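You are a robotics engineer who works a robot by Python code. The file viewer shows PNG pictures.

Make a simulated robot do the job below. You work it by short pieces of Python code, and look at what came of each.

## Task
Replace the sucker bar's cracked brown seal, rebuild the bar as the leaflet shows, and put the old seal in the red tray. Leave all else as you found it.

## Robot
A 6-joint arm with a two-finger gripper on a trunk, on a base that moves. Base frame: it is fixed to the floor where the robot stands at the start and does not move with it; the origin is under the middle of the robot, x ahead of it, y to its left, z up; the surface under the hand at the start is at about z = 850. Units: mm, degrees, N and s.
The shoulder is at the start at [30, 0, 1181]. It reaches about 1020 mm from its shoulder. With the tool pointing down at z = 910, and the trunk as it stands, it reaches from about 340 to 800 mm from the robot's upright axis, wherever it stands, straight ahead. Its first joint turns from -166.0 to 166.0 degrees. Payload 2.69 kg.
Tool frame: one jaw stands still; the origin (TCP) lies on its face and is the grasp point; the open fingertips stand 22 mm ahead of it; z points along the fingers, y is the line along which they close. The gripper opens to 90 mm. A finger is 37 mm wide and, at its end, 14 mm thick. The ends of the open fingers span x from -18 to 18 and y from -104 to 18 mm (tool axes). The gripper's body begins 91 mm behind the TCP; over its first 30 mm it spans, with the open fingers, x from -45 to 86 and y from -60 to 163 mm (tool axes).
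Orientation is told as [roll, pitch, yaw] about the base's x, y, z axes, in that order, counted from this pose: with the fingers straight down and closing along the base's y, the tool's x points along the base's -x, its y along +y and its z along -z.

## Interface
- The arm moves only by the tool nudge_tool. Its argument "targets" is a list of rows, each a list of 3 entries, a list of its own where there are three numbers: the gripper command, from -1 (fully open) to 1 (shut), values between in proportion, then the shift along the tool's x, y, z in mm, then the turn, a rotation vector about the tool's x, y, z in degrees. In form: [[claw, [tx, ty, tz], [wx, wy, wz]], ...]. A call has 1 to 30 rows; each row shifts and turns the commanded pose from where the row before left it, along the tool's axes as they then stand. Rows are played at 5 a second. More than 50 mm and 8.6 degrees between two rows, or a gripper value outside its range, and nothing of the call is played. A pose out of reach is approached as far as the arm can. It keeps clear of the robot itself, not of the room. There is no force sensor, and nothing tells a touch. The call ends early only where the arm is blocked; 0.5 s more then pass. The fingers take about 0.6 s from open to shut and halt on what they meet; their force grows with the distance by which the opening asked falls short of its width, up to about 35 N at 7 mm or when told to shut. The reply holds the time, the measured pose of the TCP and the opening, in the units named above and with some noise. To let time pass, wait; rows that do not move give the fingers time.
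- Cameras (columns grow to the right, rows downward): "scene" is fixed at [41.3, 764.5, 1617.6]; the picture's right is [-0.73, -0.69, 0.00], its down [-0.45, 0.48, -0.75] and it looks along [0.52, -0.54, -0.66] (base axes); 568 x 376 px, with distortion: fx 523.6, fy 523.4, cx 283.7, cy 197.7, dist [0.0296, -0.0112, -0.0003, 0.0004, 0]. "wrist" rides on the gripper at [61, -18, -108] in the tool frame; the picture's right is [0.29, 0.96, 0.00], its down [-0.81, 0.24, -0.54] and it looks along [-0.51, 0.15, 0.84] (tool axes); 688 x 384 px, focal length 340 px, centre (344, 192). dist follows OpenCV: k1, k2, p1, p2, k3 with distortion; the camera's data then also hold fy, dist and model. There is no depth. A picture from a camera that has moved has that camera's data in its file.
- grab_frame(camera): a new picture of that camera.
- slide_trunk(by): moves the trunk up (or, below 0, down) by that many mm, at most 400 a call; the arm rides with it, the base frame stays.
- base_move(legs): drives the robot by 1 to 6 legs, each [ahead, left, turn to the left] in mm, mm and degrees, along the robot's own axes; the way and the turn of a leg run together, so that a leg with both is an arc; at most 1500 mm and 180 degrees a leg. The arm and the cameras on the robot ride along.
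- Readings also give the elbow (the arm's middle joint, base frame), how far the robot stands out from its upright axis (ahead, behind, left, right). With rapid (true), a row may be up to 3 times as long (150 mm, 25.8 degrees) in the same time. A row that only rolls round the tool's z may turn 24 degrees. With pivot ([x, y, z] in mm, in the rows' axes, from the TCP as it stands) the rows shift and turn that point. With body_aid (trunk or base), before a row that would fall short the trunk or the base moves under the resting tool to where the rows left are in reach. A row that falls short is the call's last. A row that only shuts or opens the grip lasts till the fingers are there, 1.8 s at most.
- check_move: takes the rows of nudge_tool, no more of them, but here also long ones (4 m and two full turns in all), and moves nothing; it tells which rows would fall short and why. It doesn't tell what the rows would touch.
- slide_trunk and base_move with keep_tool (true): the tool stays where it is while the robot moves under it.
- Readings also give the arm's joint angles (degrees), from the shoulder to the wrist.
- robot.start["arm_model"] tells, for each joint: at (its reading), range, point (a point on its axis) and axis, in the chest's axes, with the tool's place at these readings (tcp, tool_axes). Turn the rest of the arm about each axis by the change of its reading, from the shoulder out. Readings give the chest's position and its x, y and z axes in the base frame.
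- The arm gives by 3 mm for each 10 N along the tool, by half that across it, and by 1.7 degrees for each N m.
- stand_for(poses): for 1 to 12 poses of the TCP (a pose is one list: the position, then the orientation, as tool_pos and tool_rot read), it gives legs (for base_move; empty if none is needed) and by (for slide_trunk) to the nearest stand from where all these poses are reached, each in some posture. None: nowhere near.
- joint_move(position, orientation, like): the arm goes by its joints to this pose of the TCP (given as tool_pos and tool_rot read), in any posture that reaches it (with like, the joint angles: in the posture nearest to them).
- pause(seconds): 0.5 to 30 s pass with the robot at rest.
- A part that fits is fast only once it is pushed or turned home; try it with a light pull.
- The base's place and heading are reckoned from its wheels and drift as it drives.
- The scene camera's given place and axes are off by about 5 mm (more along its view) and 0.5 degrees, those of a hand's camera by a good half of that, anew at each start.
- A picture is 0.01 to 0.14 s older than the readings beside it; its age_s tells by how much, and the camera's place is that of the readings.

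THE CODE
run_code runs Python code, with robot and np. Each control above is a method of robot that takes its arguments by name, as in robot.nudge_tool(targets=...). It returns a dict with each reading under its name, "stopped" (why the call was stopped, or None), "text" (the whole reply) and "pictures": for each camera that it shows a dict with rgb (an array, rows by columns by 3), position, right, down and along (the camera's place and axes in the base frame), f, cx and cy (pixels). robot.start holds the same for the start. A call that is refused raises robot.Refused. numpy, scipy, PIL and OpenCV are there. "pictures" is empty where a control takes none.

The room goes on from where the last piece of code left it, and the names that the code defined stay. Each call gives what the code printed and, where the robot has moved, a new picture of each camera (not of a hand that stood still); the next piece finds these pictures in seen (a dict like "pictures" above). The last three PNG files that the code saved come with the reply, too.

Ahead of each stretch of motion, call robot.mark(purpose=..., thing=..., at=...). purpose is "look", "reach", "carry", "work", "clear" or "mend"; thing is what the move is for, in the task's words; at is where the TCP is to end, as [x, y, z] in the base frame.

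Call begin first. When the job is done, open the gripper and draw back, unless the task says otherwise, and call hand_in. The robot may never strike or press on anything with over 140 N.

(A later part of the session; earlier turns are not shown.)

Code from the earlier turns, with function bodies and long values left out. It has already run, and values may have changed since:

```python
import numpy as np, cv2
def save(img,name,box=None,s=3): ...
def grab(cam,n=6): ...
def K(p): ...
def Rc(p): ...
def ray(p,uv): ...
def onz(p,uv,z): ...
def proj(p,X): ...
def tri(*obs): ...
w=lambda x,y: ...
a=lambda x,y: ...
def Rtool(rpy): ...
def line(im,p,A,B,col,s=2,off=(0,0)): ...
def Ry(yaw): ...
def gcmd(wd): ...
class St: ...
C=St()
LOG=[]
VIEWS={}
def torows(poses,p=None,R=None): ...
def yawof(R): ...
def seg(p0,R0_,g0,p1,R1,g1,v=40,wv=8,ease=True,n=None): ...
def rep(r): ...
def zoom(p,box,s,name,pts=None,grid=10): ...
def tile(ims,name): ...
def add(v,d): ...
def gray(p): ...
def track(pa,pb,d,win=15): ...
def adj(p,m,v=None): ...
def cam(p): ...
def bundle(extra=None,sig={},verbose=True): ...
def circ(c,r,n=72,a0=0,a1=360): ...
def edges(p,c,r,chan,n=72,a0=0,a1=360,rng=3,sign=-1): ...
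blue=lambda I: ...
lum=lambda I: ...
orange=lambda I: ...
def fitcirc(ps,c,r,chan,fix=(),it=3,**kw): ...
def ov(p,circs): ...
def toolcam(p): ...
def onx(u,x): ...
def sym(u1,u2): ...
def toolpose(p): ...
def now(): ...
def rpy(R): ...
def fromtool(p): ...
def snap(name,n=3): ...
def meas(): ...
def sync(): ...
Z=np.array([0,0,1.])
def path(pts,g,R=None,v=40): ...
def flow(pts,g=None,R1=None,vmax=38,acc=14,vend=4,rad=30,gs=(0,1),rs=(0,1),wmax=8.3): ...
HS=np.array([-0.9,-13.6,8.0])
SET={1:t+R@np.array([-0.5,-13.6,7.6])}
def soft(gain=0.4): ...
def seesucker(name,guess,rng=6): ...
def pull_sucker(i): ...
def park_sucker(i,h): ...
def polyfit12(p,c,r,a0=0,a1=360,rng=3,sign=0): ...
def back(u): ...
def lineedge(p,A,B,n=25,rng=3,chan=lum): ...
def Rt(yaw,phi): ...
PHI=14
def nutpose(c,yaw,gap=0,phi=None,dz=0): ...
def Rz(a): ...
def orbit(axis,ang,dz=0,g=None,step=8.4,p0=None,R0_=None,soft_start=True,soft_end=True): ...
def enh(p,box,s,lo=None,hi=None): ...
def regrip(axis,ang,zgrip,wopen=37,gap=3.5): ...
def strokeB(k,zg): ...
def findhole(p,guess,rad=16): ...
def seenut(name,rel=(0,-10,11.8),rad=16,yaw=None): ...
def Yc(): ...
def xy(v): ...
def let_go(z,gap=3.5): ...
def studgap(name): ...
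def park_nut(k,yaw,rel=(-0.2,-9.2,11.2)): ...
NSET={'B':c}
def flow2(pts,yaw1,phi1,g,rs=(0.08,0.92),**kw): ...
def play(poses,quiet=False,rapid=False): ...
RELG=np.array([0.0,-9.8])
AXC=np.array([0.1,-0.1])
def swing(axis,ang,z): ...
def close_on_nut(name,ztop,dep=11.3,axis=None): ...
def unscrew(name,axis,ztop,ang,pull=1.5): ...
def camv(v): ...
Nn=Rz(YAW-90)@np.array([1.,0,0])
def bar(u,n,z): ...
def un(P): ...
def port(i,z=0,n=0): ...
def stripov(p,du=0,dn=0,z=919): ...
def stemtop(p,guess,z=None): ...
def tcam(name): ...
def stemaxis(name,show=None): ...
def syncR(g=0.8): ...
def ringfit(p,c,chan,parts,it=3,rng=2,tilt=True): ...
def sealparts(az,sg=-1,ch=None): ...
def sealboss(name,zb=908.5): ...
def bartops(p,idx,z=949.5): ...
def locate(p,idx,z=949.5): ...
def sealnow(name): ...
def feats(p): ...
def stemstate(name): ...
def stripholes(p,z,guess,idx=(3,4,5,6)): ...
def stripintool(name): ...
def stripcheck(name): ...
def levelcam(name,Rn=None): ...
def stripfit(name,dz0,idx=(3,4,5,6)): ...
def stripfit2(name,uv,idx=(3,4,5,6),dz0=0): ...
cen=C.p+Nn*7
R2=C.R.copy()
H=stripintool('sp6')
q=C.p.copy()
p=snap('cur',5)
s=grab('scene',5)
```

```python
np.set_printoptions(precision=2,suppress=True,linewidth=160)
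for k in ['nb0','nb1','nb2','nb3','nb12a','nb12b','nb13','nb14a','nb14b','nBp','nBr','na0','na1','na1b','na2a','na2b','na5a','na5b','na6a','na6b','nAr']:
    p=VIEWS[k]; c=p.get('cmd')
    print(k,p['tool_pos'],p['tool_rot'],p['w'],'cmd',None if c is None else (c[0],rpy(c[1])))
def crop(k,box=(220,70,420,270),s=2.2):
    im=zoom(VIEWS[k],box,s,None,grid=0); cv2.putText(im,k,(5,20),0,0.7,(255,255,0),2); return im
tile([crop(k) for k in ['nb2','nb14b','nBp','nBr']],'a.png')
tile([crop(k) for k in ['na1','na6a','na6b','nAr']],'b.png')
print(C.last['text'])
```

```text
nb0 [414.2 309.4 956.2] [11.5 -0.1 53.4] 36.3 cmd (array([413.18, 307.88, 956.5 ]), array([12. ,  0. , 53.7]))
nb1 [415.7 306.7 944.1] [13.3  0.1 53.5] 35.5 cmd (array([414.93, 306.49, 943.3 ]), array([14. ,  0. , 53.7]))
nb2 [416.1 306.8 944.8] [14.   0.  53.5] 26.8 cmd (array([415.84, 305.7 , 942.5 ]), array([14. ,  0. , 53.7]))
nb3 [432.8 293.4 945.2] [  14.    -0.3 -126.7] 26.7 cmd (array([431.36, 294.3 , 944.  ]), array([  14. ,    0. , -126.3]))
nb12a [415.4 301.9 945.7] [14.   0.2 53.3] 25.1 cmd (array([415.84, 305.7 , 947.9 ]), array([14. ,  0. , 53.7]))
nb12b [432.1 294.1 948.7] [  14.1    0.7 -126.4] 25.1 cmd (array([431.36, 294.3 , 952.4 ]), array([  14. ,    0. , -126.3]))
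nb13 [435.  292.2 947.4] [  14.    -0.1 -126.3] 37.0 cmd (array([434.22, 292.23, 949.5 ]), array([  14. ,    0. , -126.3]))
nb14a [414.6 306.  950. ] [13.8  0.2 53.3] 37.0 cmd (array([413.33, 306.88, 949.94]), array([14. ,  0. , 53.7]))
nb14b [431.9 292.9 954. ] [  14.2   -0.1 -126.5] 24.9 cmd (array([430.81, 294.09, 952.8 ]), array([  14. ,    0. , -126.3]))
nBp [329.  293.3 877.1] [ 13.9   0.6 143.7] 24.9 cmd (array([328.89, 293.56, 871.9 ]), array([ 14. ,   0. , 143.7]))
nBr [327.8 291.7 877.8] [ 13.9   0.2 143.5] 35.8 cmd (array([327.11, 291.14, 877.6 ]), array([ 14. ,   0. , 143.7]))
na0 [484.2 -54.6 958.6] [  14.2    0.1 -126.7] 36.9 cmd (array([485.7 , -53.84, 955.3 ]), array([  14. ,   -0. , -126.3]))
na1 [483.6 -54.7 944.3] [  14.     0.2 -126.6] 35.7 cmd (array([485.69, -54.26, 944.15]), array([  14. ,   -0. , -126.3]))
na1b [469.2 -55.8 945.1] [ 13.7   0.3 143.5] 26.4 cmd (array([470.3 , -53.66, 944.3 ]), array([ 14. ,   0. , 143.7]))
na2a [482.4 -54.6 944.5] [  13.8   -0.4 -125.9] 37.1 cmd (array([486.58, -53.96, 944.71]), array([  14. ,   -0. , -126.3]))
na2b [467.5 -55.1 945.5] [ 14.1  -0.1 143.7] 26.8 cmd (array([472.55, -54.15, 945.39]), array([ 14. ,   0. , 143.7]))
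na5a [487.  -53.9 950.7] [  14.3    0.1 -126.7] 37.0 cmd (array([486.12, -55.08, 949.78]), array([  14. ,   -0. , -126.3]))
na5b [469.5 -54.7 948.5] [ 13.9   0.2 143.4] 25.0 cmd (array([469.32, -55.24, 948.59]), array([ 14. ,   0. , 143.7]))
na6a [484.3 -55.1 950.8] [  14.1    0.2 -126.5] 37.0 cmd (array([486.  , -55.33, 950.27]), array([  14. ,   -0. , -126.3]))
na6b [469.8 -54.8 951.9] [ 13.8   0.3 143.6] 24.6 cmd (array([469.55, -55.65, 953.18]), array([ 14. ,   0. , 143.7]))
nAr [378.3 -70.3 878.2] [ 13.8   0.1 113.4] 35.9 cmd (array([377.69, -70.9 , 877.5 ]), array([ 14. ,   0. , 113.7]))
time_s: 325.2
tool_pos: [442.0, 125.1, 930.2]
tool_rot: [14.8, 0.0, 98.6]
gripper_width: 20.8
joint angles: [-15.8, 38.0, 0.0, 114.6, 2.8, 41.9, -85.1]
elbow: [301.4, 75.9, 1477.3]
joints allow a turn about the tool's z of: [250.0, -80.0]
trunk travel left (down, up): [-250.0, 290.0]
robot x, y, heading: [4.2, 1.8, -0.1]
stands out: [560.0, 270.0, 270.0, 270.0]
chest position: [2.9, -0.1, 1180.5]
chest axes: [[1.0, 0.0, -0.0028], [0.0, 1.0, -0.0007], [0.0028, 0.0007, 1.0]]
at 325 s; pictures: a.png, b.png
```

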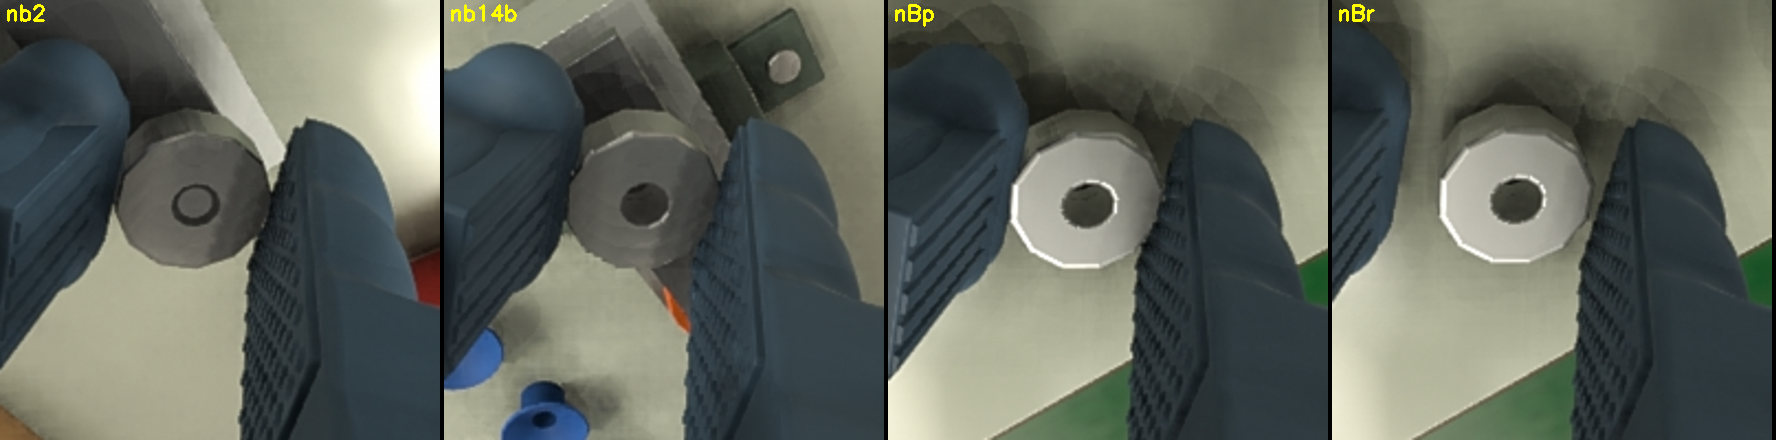

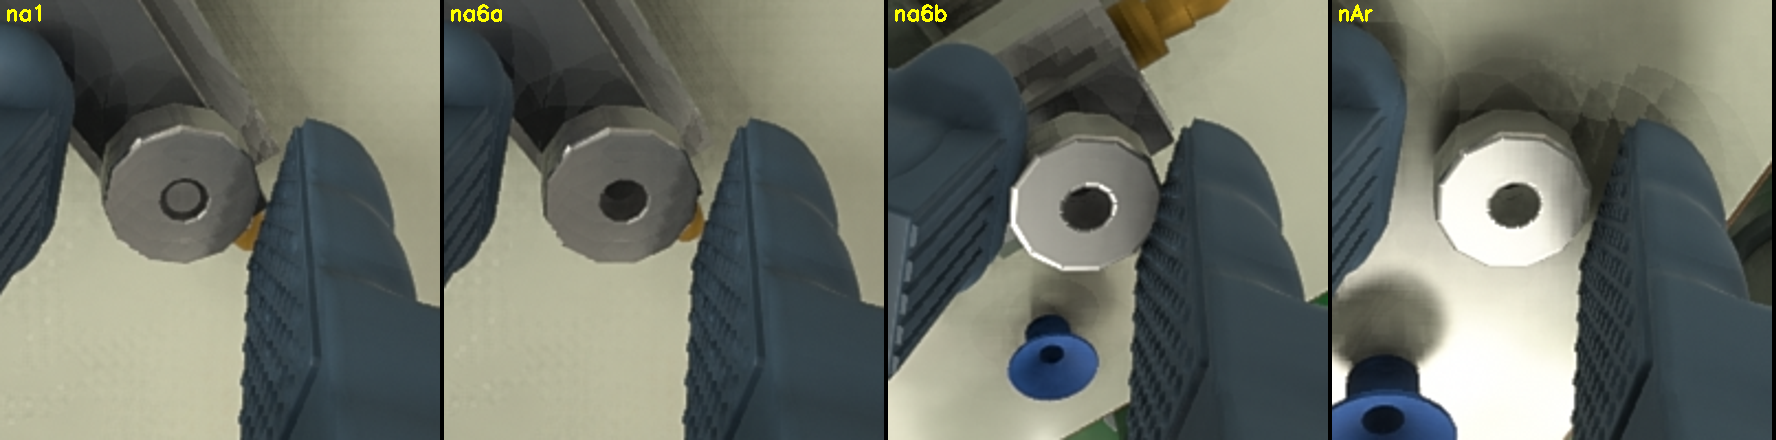

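```python
print(len(LOG))
for i,(p_,R_,g_,r_) in enumerate(LOG):
    e=rpy(R_)
    if abs(e[0]-14)<0.7 or abs(e[0]-12)<0.3:
        print(i,r_.get('time_s'),p_,np.round(e[2],1),'m',np.array(r_['tool_pos']),r_['gripper_width'],r_.get('joint angles'),r_.get('chest position'))
print(robot.start['arm_model'])
```

```text
130
28 49.0 [413.18 307.88 956.5 ] 53.7 m [414.2 309.4 956.2] 36.3 [-33.6, 35.7, 0.0, 112.1, 18.1, 37.3, -34.7] [2.4, 1.7, 1180.7]
29 50.3 [414.93 306.49 943.3 ] 53.7 m [415.7 306.7 944.1] 35.5 [-32.5, 37.7, 0.0, 111.2, 20.6, 37.8, -38.1] [2.3, 1.7, 1180.7]
30 51.0 [415.84 305.7  942.5 ] 53.7 m [416.1 306.8 944.8] 26.8 [-32.2, 38.0, 0.0, 110.9, 21.2, 38.3, -38.9] [2.1, 1.3, 1180.7]
31 55.9 [431.36 294.3  944.  ] -126.3 m [432.8 293.4 945.2] 26.7 [-42.7, 35.7, 0.0, 115.7, -29.3, 29.3, -164.8] [1.7, 1.3, 1180.7]
32 62.5 [415.84 305.7  943.3 ] 53.7 m [416.3 305.3 942.8] 27.0 [-32.1, 37.9, 0.0, 111.0, 21.4, 38.0, -38.9] [2.0, 1.5, 1179.9]
33 67.4 [431.36 294.3  946.3 ] -126.3 m [432.9 292.6 943.2] 27.0 [-42.7, 35.7, 0.0, 115.9, -29.7, 29.1, -164.5] [1.6, 1.2, 1179.9]
34 73.9 [415.84 305.7  943.8 ] 53.7 m [416.8 306.3 943.4] 25.6 [-32.0, 37.8, 0.0, 111.1, 21.4, 37.8, -39.2] [1.8, 1.7, 1179.9]
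35 79.1 [431.36 294.3  946.8 ] -126.3 m [432.  294.2 945. ] 25.4 [-42.6, 35.6, 0.0, 116.0, -29.3, 28.9, -164.9] [1.7, 1.3, 1180.1]
36 85.5 [415.84 305.7  944.5 ] 53.7 m [416.3 305.5 944.5] 25.4 [-31.9, 38.0, 0.0, 110.8, 21.4, 38.5, -39.0] [3.7, 1.7, 1181.3]
37 90.6 [431.36 294.3  947.5 ] -126.3 m [431.6 294.4 945. ] 25.4 [-42.8, 35.6, 0.0, 115.8, -29.5, 29.4, -164.6] [1.9, 2.0, 1179.4]
38 91.1 [431.36 294.3  950.  ] -126.3 m [431.5 294.4 945.1] 25.4 [-42.8, 35.5, 0.0, 115.9, -29.7, 29.4, -164.4] [2.4, 2.4, 1179.4]
39 97.6 [415.84 305.7  945.5 ] 53.7 m [416.8 306.  945. ] 24.9 [-32.0, 37.7, 0.0, 111.0, 21.2, 38.2, -38.9] [2.5, 0.7, 1180.3]
40 102.6 [431.36 294.3  950.  ] -126.3 m [431.5 293.5 947.5] 24.9 [-42.6, 35.2, 0.0, 116.1, -29.0, 29.2, -165.5] [3.0, 2.5, 1180.2]
41 109.2 [415.84 305.7  946.3 ] 53.7 m [417.7 304.8 946.3] 24.9 [-32.0, 37.8, 0.0, 110.9, 21.3, 38.6, -38.8] [3.4, 1.6, 1180.1]
42 114.2 [431.36 294.3  950.8 ] -126.3 m [433.8 295.1 946.7] 24.9 [-42.6, 35.0, 0.0, 116.6, -29.8, 28.3, -164.8] [2.5, 3.2, 1180.1]
43 120.7 [415.84 305.7  947.1 ] 53.7 m [415.3 303.6 945.6] 24.9 [-32.0, 37.6, 0.0, 111.2, 21.2, 38.4, -39.0] [3.8, 1.2, 1180.5]
44 125.7 [431.36 294.3  951.6 ] -126.3 m [433.2 294.8 948.5] 24.7 [-42.6, 34.9, 0.0, 116.4, -29.4, 28.8, -164.8] [3.1, 3.5, 1180.7]
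45 132.1 [415.84 305.7  947.9 ] 53.7 m [415.4 301.9 945.7] 25.1 [-31.9, 37.5, 0.0, 111.4, 21.2, 38.2, -38.9] [3.6, 1.5, 1181.3]
46 137.1 [431.36 294.3  952.4 ] -126.3 m [432.1 294.1 948.7] 25.1 [-42.6, 34.7, 0.0, 116.8, -29.9, 28.2, -164.5] [4.0, 4.4, 1180.7]
47 138.4 [434.22 292.23 949.5 ] -126.3 m [435.  292.2 947.4] 37.0 [-42.4, 35.2, 0.0, 115.9, -29.2, 29.3, -165.7] [1.9, 2.7, 1181.3]
48 143.7 [413.33 306.88 949.8 ] 53.7 m [414.6 306.  950. ] 37.0 [-32.4, 37.2, 0.0, 111.1, 20.9, 38.7, -38.0] [2.3, 2.4, 1181.3]
49 144.3 [415.57 305.78 948.6 ] 53.7 m [416.9 305.1 948.4] 24.9 [-32.1, 37.5, 0.0, 110.8, 20.9, 38.9, -38.4] [2.3, 2.1, 1182.0]
50 149.3 [430.81 294.09 952.8 ] -126.3 m [431.9 292.9 954. ] 24.9 [-42.8, 34.6, 0.0, 116.0, -29.1, 29.8, -165.3] [1.7, 2.4, 1180.2]
51 152.5 [327.46 294.39 876.2 ] 143.7 m [329.5 293.2 877.2] 24.9 [-45.8, 43.5, 0.0, 116.5, -4.3, 33.7, -93.9] [2.0, 2.7, 1180.2]
52 153.1 [328.89 293.56 871.9 ] 143.7 m [329.  293.3 877.1] 24.9 [-45.9, 43.6, 0.0, 116.5, -4.4, 33.5, -93.6] [2.4, 2.0, 1181.9]
53 154.1 [327.11 291.14 877.6 ] 143.7 m [327.8 291.7 877.8] 35.8 [-45.7, 43.2, 0.0, 117.1, -3.8, 33.3, -94.5] [2.7, 1.0, 1181.1]
54 158.8 [ 404.62  129.98 1005.  ] 0.0 m [ 402.7  129.3 1006.3] 35.8 [-10.9, 19.0, 0.0, 133.7, 30.5, 27.8, -15.9] [2.9, 0.2, 1180.7]
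55 163.1 [485.7  -53.84 955.3 ] -126.3 m [484.2 -54.6 958.6] 36.9 [2.9, 28.0, 0.0, 129.7, -37.4, 12.8, 159.6] [5.1, -0.1, 1181.2]
56 164.0 [485.69 -54.26 943.8 ] -126.3 m [483.6 -54.7 944.3] 35.7 [2.9, 29.9, 0.0, 129.4, -41.1, 11.5, 163.4] [2.4, 0.0, 1181.7]
57 164.8 [483.76 -51.89 942.8 ] -126.3 m [482.4 -53.3 943.7] 26.4 [2.7, 29.9, 0.0, 129.8, -43.1, 11.3, 165.7] [2.1, -0.2, 1181.5]
58 170.9 [470.3  -53.66 944.3 ] 143.7 m [469.2 -55.8 945.1] 26.4 [1.0, 34.6, 0.0, 118.2, -19.3, 36.6, -127.8] [2.8, -0.1, 1181.5]
59 172.2 [468.22 -56.48 944.5 ] 143.7 m [469.  -55.2 944.7] 37.1 [1.4, 34.5, 0.0, 118.5, -19.0, 36.1, -128.5] [3.4, 1.0, 1181.1]
60 177.7 [486.58 -53.96 945.19] -126.3 m [482.4 -54.6 944.5] 37.1 [2.9, 30.0, 0.0, 129.3, -41.0, 11.9, 162.5] [2.4, -1.0, 1180.8]
61 178.4 [486.41 -52.17 943.89] -126.3 m [482.9 -54.  943.8] 26.8 [2.7, 30.0, 0.0, 129.5, -42.0, 11.8, 163.9] [2.0, -1.2, 1180.9]
62 184.5 [472.55 -54.15 945.39] 143.7 m [467.5 -55.1 945.5] 26.8 [1.0, 34.9, 0.0, 117.8, -19.1, 37.1, -128.4] [-0.2, 0.5, 1181.4]
63 186.0 [470.48 -56.97 945.59] 143.7 m [470.2 -57.5 944.9] 36.7 [1.1, 34.6, 0.0, 118.1, -19.9, 36.8, -127.6] [2.6, 0.4, 1181.8]
64 191.5 [489.23 -54.24 946.27] -126.3 m [487.5 -55.1 945.9] 36.7 [2.9, 29.9, 0.0, 128.9, -39.9, 11.8, 162.2] [2.4, 0.3, 1181.8]
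65 192.2 [483.12 -52.88 944.97] -126.3 m [481.9 -53.6 943.9] 26.0 [2.7, 29.6, 0.0, 130.1, -43.9, 11.2, 166.4] [2.3, 0.3, 1181.8]
66 198.4 [469.26 -54.86 946.47] 143.7 m [468.4 -54.3 946. ] 24.8 [1.0, 34.4, 0.0, 118.3, -19.1, 36.7, -128.1] [2.5, 0.7, 1181.8]
67 200.3 [467.18 -57.68 946.67] 143.7 m [466.2 -56.3 945.8] 37.0 [1.3, 34.2, 0.0, 118.6, -19.3, 36.6, -128.1] [2.5, 0.5, 1181.8]
68 206.4 [485.94 -54.95 947.3 ] -126.3 m [485.4 -53.9 947.3] 37.0 [2.8, 29.4, 0.0, 129.4, -40.7, 11.9, 162.8] [2.2, 0.3, 1181.8]
69 207.1 [483.3  -53.01 946.  ] -126.3 m [482.4 -52.6 947.1] 24.7 [2.5, 29.4, 0.0, 129.9, -42.5, 11.9, 165.5] [2.1, 0.6, 1181.8]
70 213.3 [469.44 -54.99 947.5 ] 143.7 m [469.5 -54.  947.3] 24.7 [1.1, 34.2, 0.0, 118.2, -18.8, 37.0, -128.6] [3.0, 0.5, 1181.7]
71 214.8 [467.36 -57.81 947.7 ] 143.7 m [467.5 -56.6 948.3] 37.0 [1.2, 34.0, 0.0, 118.7, -19.7, 36.6, -127.8] [2.5, 0.4, 1181.8]
72 221.0 [486.12 -55.08 948.39] -126.3 m [487.  -53.9 950.7] 37.0 [2.9, 29.2, 0.0, 129.4, -40.2, 12.1, 162.6] [2.2, 0.3, 1181.8]
73 221.7 [483.18 -53.26 947.09] -126.3 m [483.4 -53.2 948. ] 25.0 [2.5, 29.3, 0.0, 129.9, -42.9, 11.8, 165.6] [2.9, 0.4, 1181.2]
74 227.8 [469.32 -55.24 948.59] 143.7 m [469.5 -54.7 948.5] 25.0 [0.9, 34.1, 0.0, 118.2, -19.2, 37.0, -128.0] [4.9, -0.8, 1181.0]
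75 228.9 [467.24 -58.06 948.79] 143.7 m [466.4 -56.6 948.6] 37.0 [1.3, 34.0, 0.0, 118.6, -19.4, 36.7, -128.3] [4.5, -1.0, 1181.0]
76 235.0 [486.   -55.33 949.48] -126.3 m [484.3 -55.1 950.8] 37.0 [2.9, 29.1, 0.0, 129.5, -39.6, 12.0, 161.9] [3.6, -0.5, 1180.8]
77 235.7 [483.41 -53.67 948.18] -126.3 m [482.6 -53.1 948. ] 24.6 [2.6, 29.2, 0.0, 129.9, -40.9, 11.8, 163.4] [3.3, -0.1, 1180.8]
78 241.8 [469.55 -55.65 953.18] 143.7 m [469.8 -54.8 951.9] 24.6 [1.0, 33.7, 0.0, 118.3, -18.9, 37.3, -128.5] [4.7, -0.5, 1181.1]
79 243.8 [380.76 -69.68 880.8 ] 113.7 m [380.3 -69.7 879. ] 24.6 [6.5, 39.1, 0.0, 129.1, -17.0, 24.5, -103.5] [4.3, -0.7, 1181.1]
80 244.4 [380.44 -69.69 876.5 ] 113.7 m [380.9 -69.7 876.6] 24.6 [6.5, 39.5, 0.0, 129.1, -17.3, 24.1, -103.2] [4.3, -0.7, 1181.1]
81 245.7 [377.69 -70.9  877.5 ] 113.7 m [378.3 -70.3 878.2] 35.9 [6.8, 39.3, 0.0, 129.5, -17.3, 23.9, -103.5] [4.2, -0.5, 1181.1]
{'at': [15.38, 21.68, 0.0, 109.43, 0.02, 48.8, -15.4], 'range': [[-164.0, 164.0], [-84.0, 118.0], [0.0, 0.0], [2.0, 147.0], [-164.0, 164.0], [-115.0, 115.0], [-172.0, 172.0]], 'point': [[27.3, 0.7, -172.4], [26.8, 0.8, 0.7], [69.9, -11.1, 113.9], [205.7, -48.5, 363.6], [318.0, -79.3, 314.9], [503.4, -130.3, 148.0], [503.7, -130.4, 78.0]], 'axis': [[0.0027, -0.0006, -1.0], [0.2652, 0.9642, 0.0001], [0.0, 0.0, 0.0], [0.2652, 0.9642, 0.0001], [0.7282, -0.2002, -0.6555], [0.2654, 0.9641, 0.0004], [0.0043, -0.0008, -1.0]], 'slides': [False, False, False, False, False, False, False], 'tcp': [504.4, -130.5, -90.0], 'tool_axes': [[-1.0, -0.0001, -0.0043], [-0.0001, 1.0, -0.0008], [0.0043, -0.0008, -1.0]]}
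at 325 s; pictures: none, as the robot has not moved
```

```python
C.yaw=98.45
robot.mark(purpose='clear',thing='keeper strip',at=[439,124.7,990])
q0=C.p+Z*1.8; q1=q0-Nn*3.5+Z*0.7
play([(q0,C.R,C.g),(q0,C.R,gcmd(31)),(q1,C.R,gcmd(31))],quiet=True)
print(C.last['gripper_width'],C.last['tool_pos'])
up=q1.copy(); up[2]=996
tgt=np.array([377.9,-70.9,897.])
robot.mark(purpose='reach',thing='nut (inlet end)',at=[379.5,-70.2,877])
ps=flow([up,[392,-20,996],[377.9,-70.9,940],tgt],g=gcmd(37),R1=Rt(113.7,14),rs=(0.25,0.8),gs=(0.25,0.6),rad=[14,50,30])
for q,R_,g_ in ps: print(q,un(q),round(yawof(R_),1))
play(ps); C.yaw=113.7
c,h,pl=seenut('ra0',rel=(0,-12.5,meas()[0][2]-866.3) if False else (0,-12.5,0.5*(C.p[2]+meas()[0][2])-866.3))
```

```text
30.7 [440.5, 124.8, 931.6]
[439.27 124.66 939.04] [ -0.71 -10.45 939.04] 98.5
[439.27 124.66 961.93] [ -0.71 -10.45 961.93] 98.5
[437.62 119.63 993.89] [ -5.45 -12.81 993.89] 98.5
[426.74  86.33 996.  ] [-36.79 -28.47 996.  ] 100.3
[415.75  52.67 996.  ] [-68.46 -44.3  996.  ] 103.3
[404.76  19.02 995.74] [-100.14  -60.11  995.74] 106.3
[394.26 -14.02 989.16] [-131.27  -75.34  989.16] 109.3
[385.71 -42.73 970.8 ] [-158.42  -88.02  970.8 ] 112.3
[380.16 -62.75 945.1 ] [-177.4   -96.46  945.1 ] 113.7
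[378.12 -70.12 921.43] [-184.39  -99.56  921.43] 113.7
[377.9  -70.9  904.98] [-185.13  -99.89  904.98] 113.7
[377.9 -70.9 897. ] [-185.13  -99.89  897.  ] 113.7
t 330.3 cmd [377.9 -70.9 897. ] 113.7 | meas [377.4, -70.7, 897.2] [13.8, 0.2, 113.6] d [-0.5  0.2  0.2] w 36.9
ra0 hole [390.01 -65.04 866.4 ] 0.22 36 rel [ -0.12 -13.83  30.8 ] poly [ -0.16 -13.61  30.8 ] (np.float64(12.58), np.float64(0.9), 0.06)
at 330 s; pictures: scene, wrist
```

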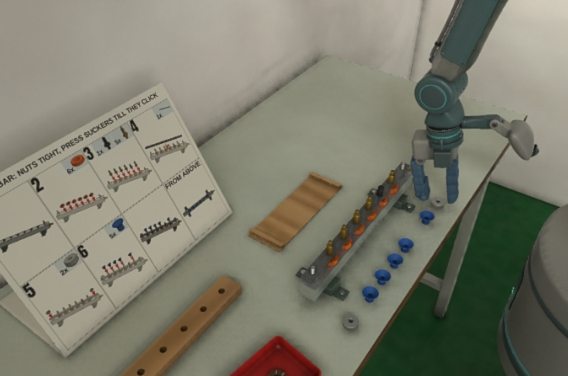

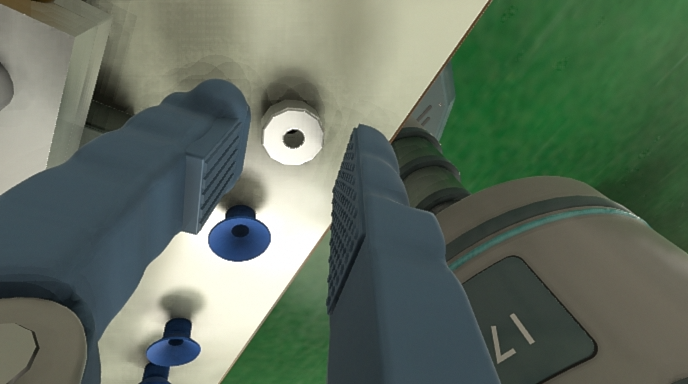

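```python
Y=Yc()
nutc=C.p+Y@xy(0.5*(h[:2]+np.array([-0.16,-13.61])))
qa=nutc-Y@xy([0,-12.9]); qa[2]=877.4
qb=nutc-Y@xy([0,-9.6]); qb[2]=877.0
print(qa,qb)
ps=flow([qa],R1=C.R,g=gcmd(36),vend=3)
play(ps+[(qb,C.R,gcmd(32)),(qb,C.R,gcmd(16))])
c,h,pl=seenut('ra1',rel=(0,-9.6,11))
tile([crop(k) for k in ['na6b','ra1']],'a.png')
```

```text
[378.59 -70.44 877.4 ] [381.61 -69.12 877.  ]
t 331.9 cmd [381.61 -69.12 877.  ] 113.7 | meas [382.1, -69.5, 879.5] [13.5, -0.1, 113.6] d [ 0.49 -0.38  2.5 ] w 23.9
ra1 hole [390.45 -65.57 868.5 ] 0.18 36 rel [-0.24 -9.23 11.  ] poly [ 0.23 -9.4  11.  ] (np.float64(13.04), np.float64(2.6), 0.12)
at 332 s; pictures: scene, wrist, a.png
```

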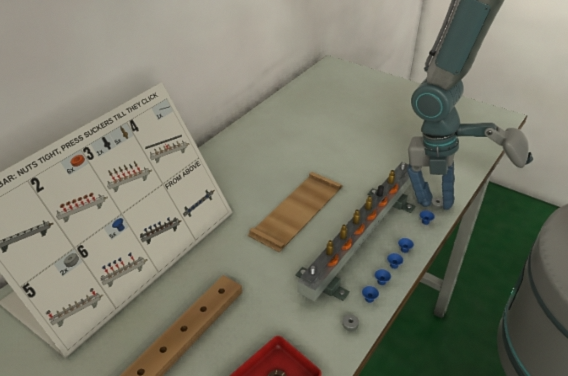

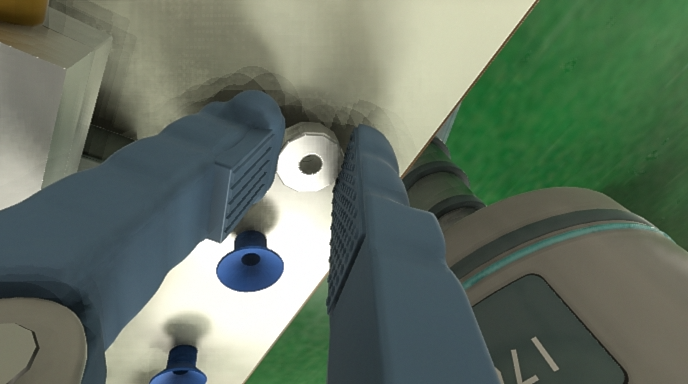

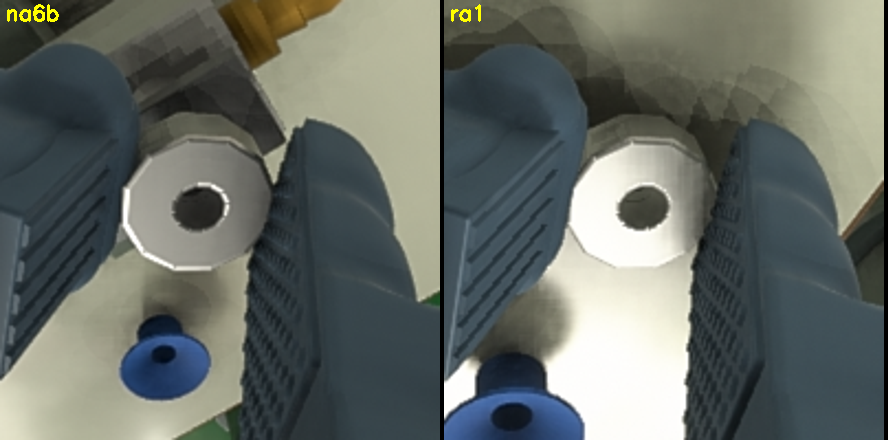

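```python
robot.mark(purpose='carry',thing='nut (inlet end)',at=[469.5,-55,949])
axA=np.array([475.3,-47.2])
tg=xy(axA)-Ry(143.7)@xy([0,-9.4]); tg[2]=992
ps=flow([[381.6,-69.1,950],[430,-62,994],tg],R1=Rt(143.7,14),rs=(0.15,0.9),rad=[40,30])
for q,R_,g_ in ps: print(q,un(q),round(yawof(R_),1))
play(ps); C.yaw=143.7
c,h,pl=seenut('ra2',rel=(0,-9.6,11))
p=cam('ra2')
zoom(VIEWS['ra2'],(230,70,400,230),5,'a.png',pts=ov(p,[((475.3,-46.3,932.5),3.3)]))
```

```text
[381.61 -69.12 887.17] [-183.91  -95.95  887.17] 113.7
[381.61 -69.11 908.67] [-183.91  -95.96  908.67] 115.1
[385.57 -68.52 939.34] [-183.91  -91.95  939.34] 122.3
[400.98 -66.26 967.12] [-183.93  -76.38  967.12] 129.7
[424.97 -62.6  985.67] [-183.84  -52.11  985.67] 136.9
[447.06 -58.86 992.15] [-183.39  -29.71  992.15] 142.3
[462.3  -56.13 992.37] [-182.92  -14.24  992.37] 143.7
[469.74 -54.78 992.  ] [-182.68   -6.68  992.  ] 143.7
t 333.9 cmd [469.74 -54.78 992.  ] 143.7 | meas [467.1, -53.9, 995.0] [13.8, 0.3, 143.5] d [-2.64  0.88  3.  ] w 23.9
ra2 hole [472.37 -46.1  984.  ] 0.16 36 rel [-0.37 -9.41 11.  ] poly [-0.52 -9.57 11.  ] (np.float64(12.59), np.float64(1.5), 0.09)
at 334 s; pictures: scene, wrist, a.png
```

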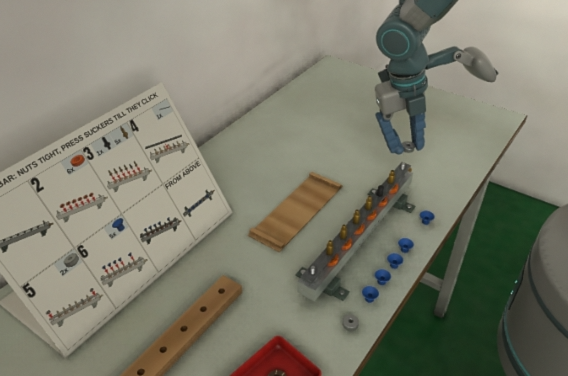

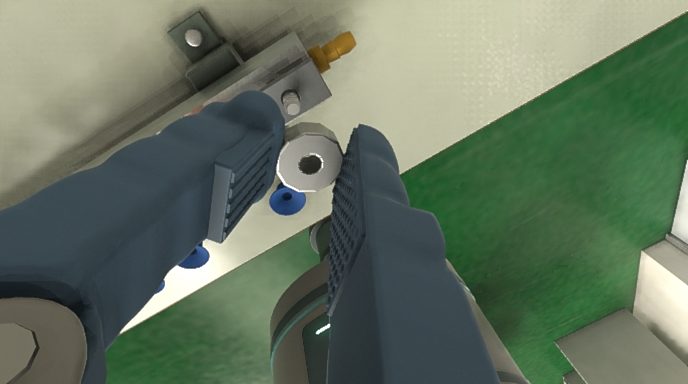

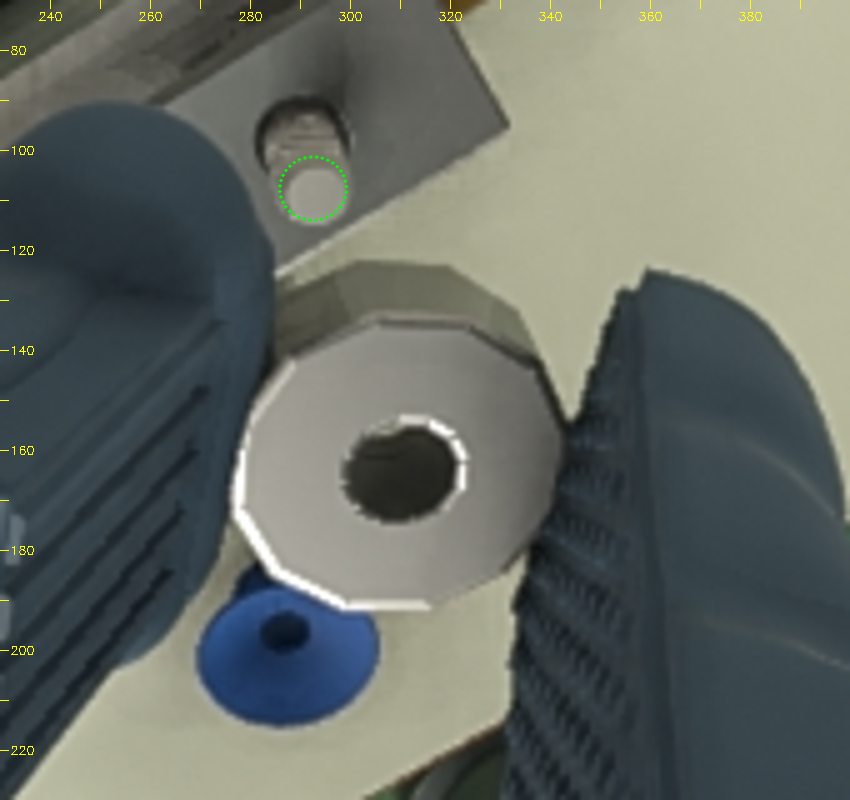

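```python
zoom(VIEWS['ra2'],(140,0,420,280),3.6,'a.png'); zoom(VIEWS['na6b'],(140,0,420,280),3.6,'b.png'); zoom(VIEWS['na5b'],(140,0,420,280),3.6,'c.png')
r=robot.grab_frame(camera='wrist'); print({k:v for k,v in r.items() if k!='pictures'}); q=r['pictures']['wrist']; print(q['position'],VIEWS['ra2']['position'])
```

```text
{'stopped': None, 'text': 'taken', 'taken': ''}
[ 542.3  -55.1 1096.3] [ 542.05  -55.5  1095.5 ]
at 334 s; pictures: a.png, b.png, c.png
```

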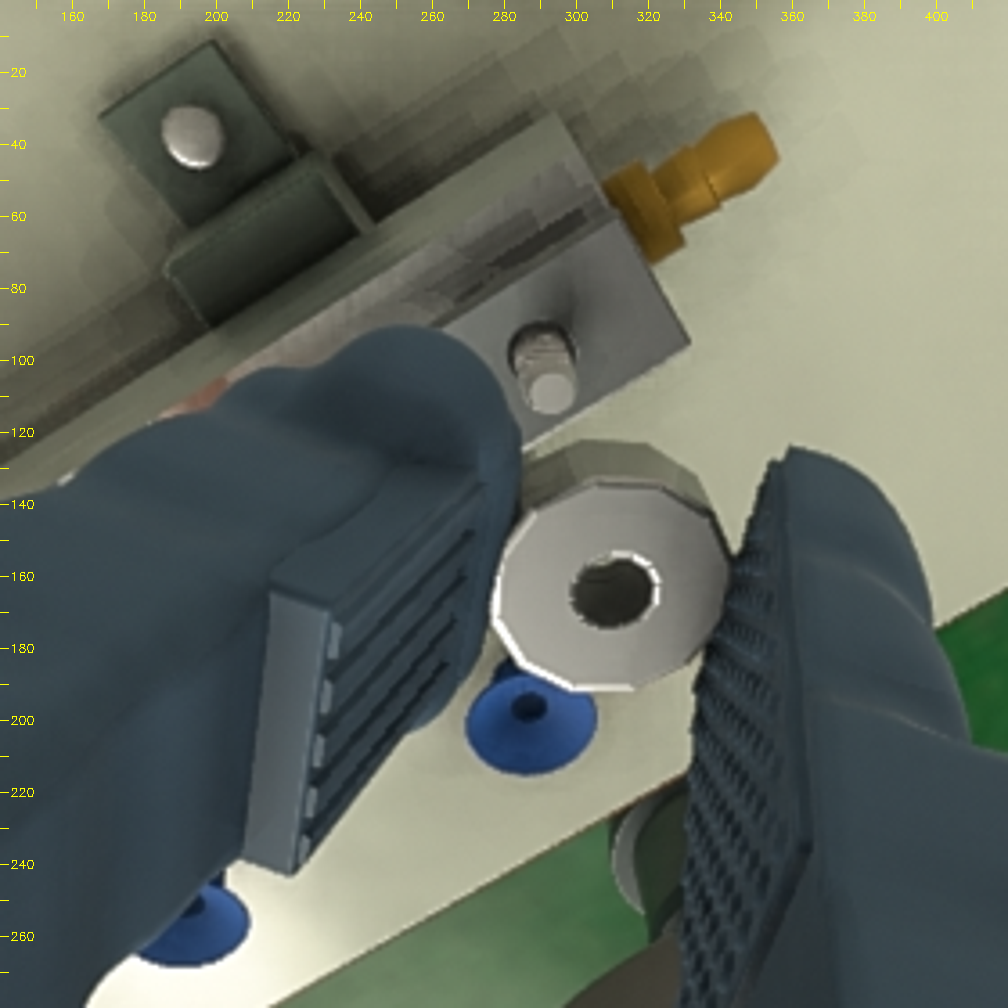

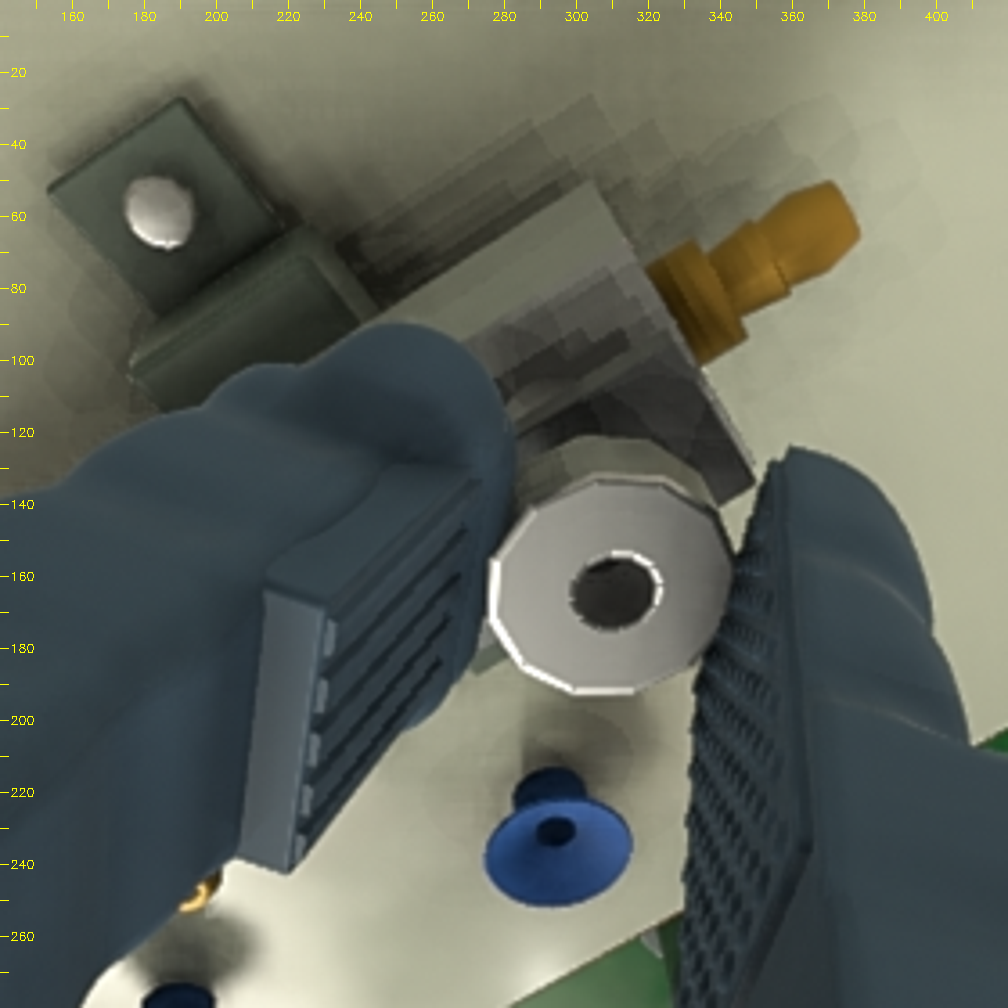

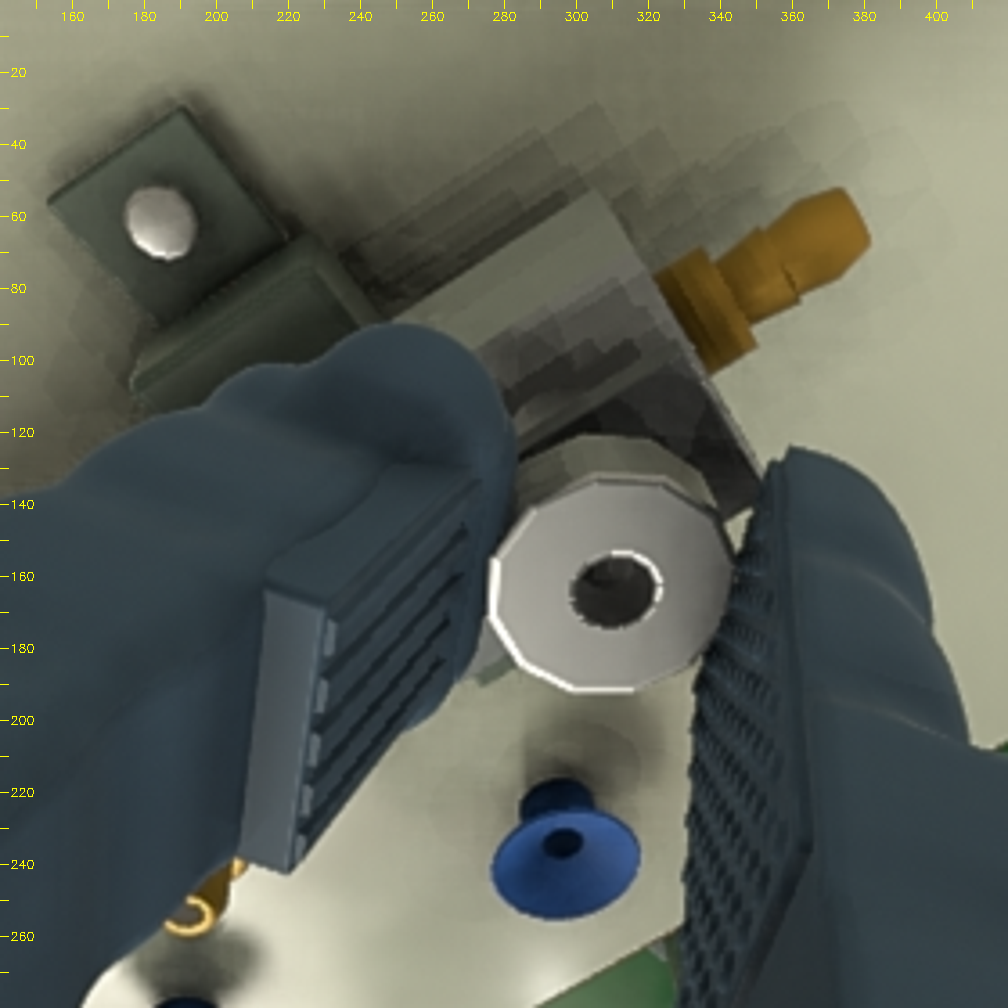

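```python
def rimuv(name,c):
    q=cam(name); x,e,n=fitcirc([q],c,14.85,blue,fix='r',rng=4); return proj(q,x[:3])[0],x[:3],e,n
for k in ['na5b','na6b','ra2']: print(k,rimuv(k,SET[1]))
obs={'na5b':{'p1':(190.3,29.5),'p2':(153.0,56.0),'sc':(184.3,61.7),'bc':(306.5,53.3),'n1':(374.3,52.0),'n2':(381.8,67)},
     'na6b':{'p1':(190.3,27),'p2':(153.0,52.7),'sc':(184.2,58.8),'bc':(305,50.3),'n1':(371.3,50.0),'n2':(378.8,64.7),'st':(349.7,133.9)},
     'ra2':{'p1':(199.3,11),'p2':(167.5,32.5),'sc':(193.3,38),'bc':(294,31),'n1':(349.6,31.3),'n2':(356.2,44),'st':(331.7,95)}}
for k in obs: obs[k]['s1']=rimuv(k,SET[1])[0]+0.5
for f in ['p1','p2','sc','bc','n1','n2','st','s1']:
    print(f,tri(*[(cam(k),np.array(obs[k][f])-0.5) for k in obs if f in obs[k]]))
q=cam('ra2'); x,e,n=fitcirc([q],(475,-46.3,932.5),3.0,lum,fix='z',rng=2,sign=-1,n=30); print('stud',x,e,n,proj(q,x[:3]))
for z in (931,932.5,934): print(z,onz(q,np.array([293.3,109.3])-0.5,z))
```

```text
na5b (array([297.59, 240.61]), array([376.47,  -7.73, 867.25]), 0.06589665638267483, 72)
na6b (array([295.43, 237.27]), array([376.62,  -6.91, 865.97]), 0.081999119565352, 72)
ra2 (array([287.81, 201.33]), array([375.33,  -5.17, 865.45]), 0.09652862379651861, 72)
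p1 (array([521.36, -13.43, 841.11]), [0.3, 0.8, 0.5])
p2 (array([518.04,   9.62, 846.2 ]), [0.5, 0.8, 0.3])
sc (array([509.28,  -2.07, 843.68]), [0.4, 0.7, 0.2])
bc (array([493.22, -64.11, 862.98]), [0.6, 0.8, 0.7])
n1 (array([483.65, -95.54, 875.73]), [0.7, 0.9, 1.2])
n2 (array([475.61, -96.86, 877.56]), [0.7, 0.9, 1.2])
st (array([466.11, -67.54, 914.37]), [0.3, 0.3])
s1 (array([373.55,  -5.83, 863.22]), [1.1, 0.5, 1.2])
stud [474.31 -46.31 932.5    3.02] 0.0736859050880534 30 [[293.47 109.51]]
931 [474.18 -46.06 931.  ]
932.5 [474.79 -46.15 932.5 ]
934 [475.4  -46.24 934.  ]
at 334 s; pictures: none, as the robot has not moved
```

```python
STUD_A=x[:3].copy(); CORN=onz(cam('ra2'),(331.7,95),917.5); print(CORN)
tg=C.p+np.array([0.6,0.3,0]); tg[2]=963.5
play(flow([tg],R1=C.R,vend=3)+[(tg,C.R,C.g)])
c,h,pl=seenut('ra3',rel=(0,-9.6,11))
q=cam('ra3'); print(rimuv('ra3',SET[1]))
zoom(VIEWS['ra3'],(240,40,400,200),6,'a.png',pts=np.vstack([ov(q,[(STUD_A,3.0)]),proj(q,CORN)]))
```

```text
[467.05 -67.77 917.5 ]
t 334.9 cmd [470.34 -54.48 963.5 ] 143.7 | meas [470.5, -53.3, 965.9] [13.8, 0.3, 143.7] d [0.16 1.18 2.4 ] w 23.9
ra3 hole [475.74 -45.47 954.9 ] 0.16 36 rel [-0.41 -9.41 11.  ] poly [-0.55 -9.52 11.  ] (np.float64(12.59), np.float64(1.2), 0.09)
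(array([292.53, 224.22]), array([378.01,  -5.34, 865.71]), 0.11925998446398456, 72)
at 335 s; pictures: scene, wrist, a.png
```

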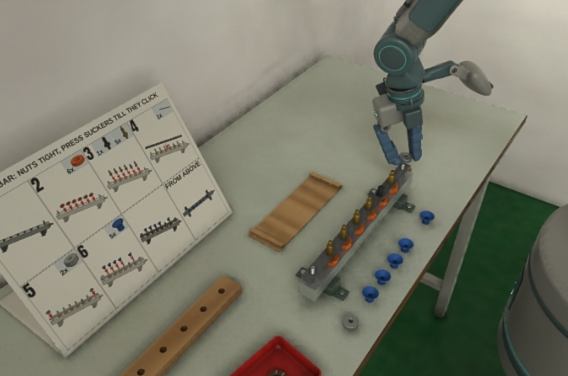

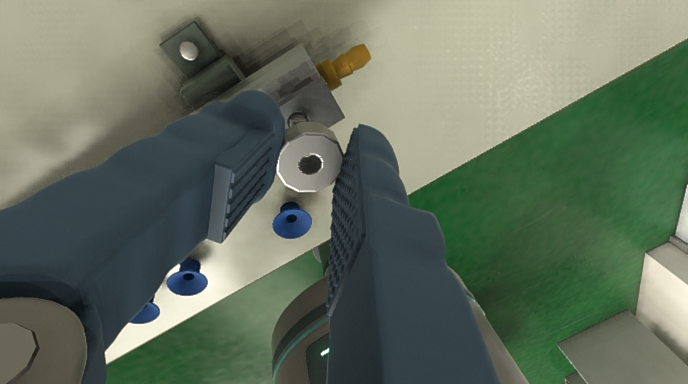

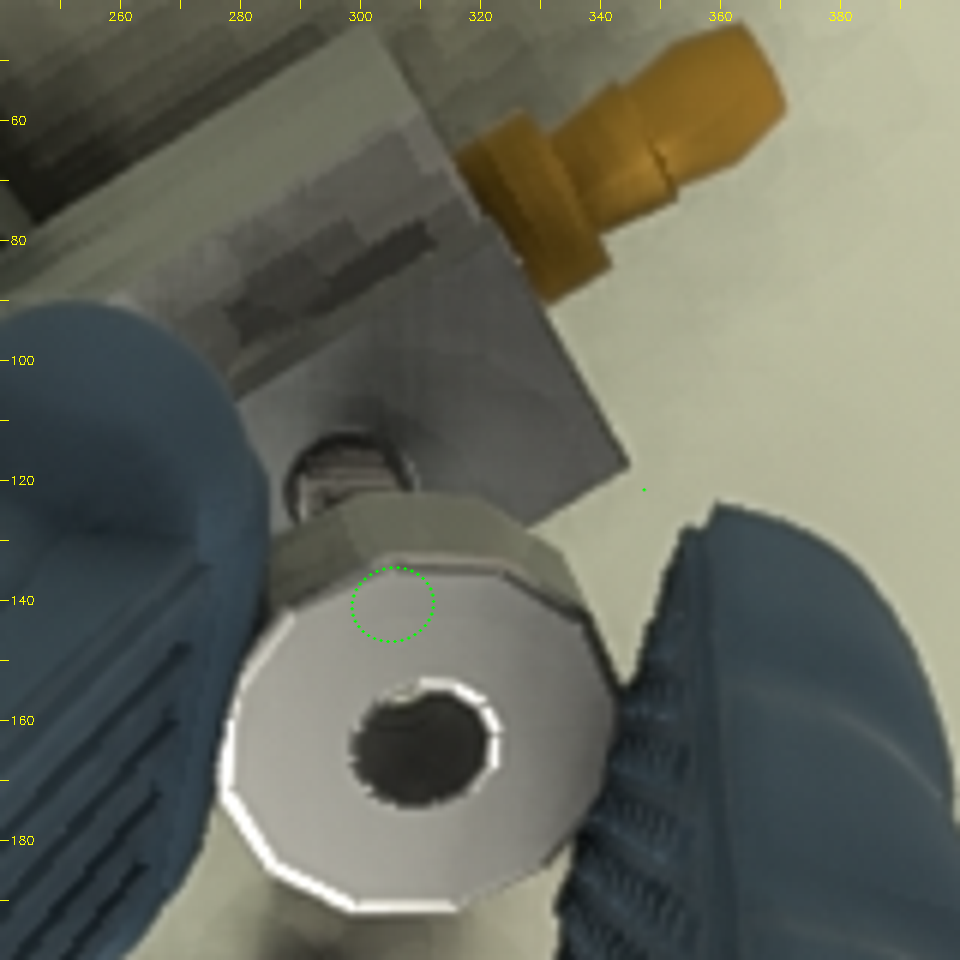

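```python
q=cam('ra3'); 
c3=onz(q,(344.9,117.3),917.5); print('corner now',c3,'shift of reading frame',c3-CORN)
print('stud rel nut', (STUD_A+c3-CORN)[:2]-c[:2], (STUD_A+c3-CORN)[:2]-pl[0][:2])
for k,uv in [('na6b',(349.7,133.9))]:
    qq=cam(k); cc=onz(qq,uv,917.5); t=VIEWS[k]['tool_pos']; xx,e,n=fitcirc([qq],t+Ry(143.7)@np.array([0,-9.5,11]),4.25,lum,fix='zr',rng=2.5,sign=1,n=36); print(k,'corner rel nut',cc[:2]-xx[:2])
print('now corner rel nut',c3[:2]-c[:2],' corner rel stud',CORN[:2]-STUD_A[:2])
for k in ['ra2','ra3','na6b','na5b','na4b','na3b']:
    qq=cam(k); t=VIEWS[k]['tool_pos']; xx,e,n=fitcirc([qq],t+Ry(143.7)@np.array([0,-9.5,11]),4.25,lum,fix='zr',rng=2.5,sign=1,n=36)
    s1=rimuv(k,SET[1]); s1z=onz(qq,s1[0],869.3)
    print(k,'sucker rel nut',s1z[:2]-xx[:2],'z fit',s1[1][2],t,VIEWS[k]['tool_rot'],VIEWS[k]['cmd'][0])
```

```text
corner now [469.7  -67.36 917.5 ] shift of reading frame [2.66 0.41 0.  ]
stud rel nut [ 1.23 -0.42] [ 1.28 -0.6 ]
na6b corner rel nut [ -7.48 -19.91]
now corner rel nut [ -6.03 -21.89]  corner rel stud [ -7.26 -21.46]
ra2 sucker rel nut [-94.26  40.09] z fit 865.447768526909 [467.1 -53.9 995. ] [ 13.8   0.3 143.5] [469.74 -54.78 992.  ]
ra3 sucker rel nut [-94.75  39.25] z fit 865.7052933396276 [470.5 -53.3 965.9] [ 13.8   0.3 143.7] [470.34 -54.48 963.5 ]
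na6b sucker rel nut [-95.4   39.45] z fit 865.9668861161338 [469.8 -54.8 951.9] [ 13.8   0.3 143.6] [469.55 -55.65 953.18]
na5b sucker rel nut [-96.54  38.95] z fit 867.2475992766806 [469.5 -54.7 948.5] [ 13.9   0.2 143.4] [469.32 -55.24 948.59]
na4b sucker rel nut [-96.51  39.93] z fit 867.6097204085079 [469.5 -54.  947.3] [ 13.8   0.  143.5] [469.44 -54.99 947.5 ]
na3b sucker rel nut [-95.46  39.81] z fit 867.1214407088833 [468.4 -54.3 946. ] [ 13.9   0.2 143.5] [469.26 -54.86 946.47]
at 335 s; pictures: none, as the robot has not moved
```

```python
q0=C.p+np.array([1.2,-0.4,-1.0]); q1=q0.copy(); q1[2]=958.5; q2=q0.copy(); q2[2]=953.5
play([(q0,C.R,C.g),(q1,C.R,C.g),(q2,C.R,C.g)])
def nutA_state(k):
    qq=cam(k); t=VIEWS[k]['tool_pos']; xx,e,n=fitcirc([qq],t+Ry(143.7)@np.array([0,-9.5,11]),4.25,lum,fix='zr',rng=2.5,sign=1,n=36)
    s1=rimuv(k,SET[1]); s1z=onz(qq,s1[0],869.3)
    print(k,'hole uv',proj(qq,xx[:3])[0],'sucker uv',s1[0],'rel nut',s1z[:2]-xx[:2],'height over sucker',t[2]-s1[1][2],t,VIEWS[k]['tool_rot'])
c,h,pl=seenut('ra4',rel=(0,-9.6,11))
for k in ['ra3','ra4','na6b','na5b']: nutA_state(k)
tile([crop(k,(240,60,400,260),3.2) for k in ['ra4','na6b','na5b']],'a.png')
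```

```text
t 335.9 cmd [471.54 -54.88 953.5 ] 143.7 | meas [469.7, -55.4, 955.8] [13.8, 0.3, 143.7] d [-1.84 -0.52  2.3 ] w 23.9
ra4 hole [475.  -47.6 944.8] 0.16 36 rel [-0.35 -9.43 11.  ] poly [-0.54 -9.54 11.  ] (np.float64(12.59), np.float64(1.4), 0.1)
ra3 hole uv [310.4  165.05] sucker uv [292.53 224.22] rel nut [-94.75  39.25] height over sucker 100.19470666037239 [470.5 -53.3 965.9] [ 13.8   0.3 143.7]
ra4 hole uv [310.39 164.89] sucker uv [293.97 235.14] rel nut [-96.58  40.14] height over sucker 90.0951915442239 [469.7 -55.4 955.8] [ 13.8   0.3 143.7]
na6b hole uv [311.09 164.86] sucker uv [295.43 237.27] rel nut [-95.4   39.45] height over sucker 85.93311388386621 [469.8 -54.8 951.9] [ 13.8   0.3 143.6]
na5b hole uv [311.05 164.43] sucker uv [297.59 240.61] rel nut [-96.54  38.95] height over sucker 81.2524007233194 [469.5 -54.7 948.5] [ 13.9   0.2 143.4]
at 336 s; pictures: scene, wrist, a.png
```

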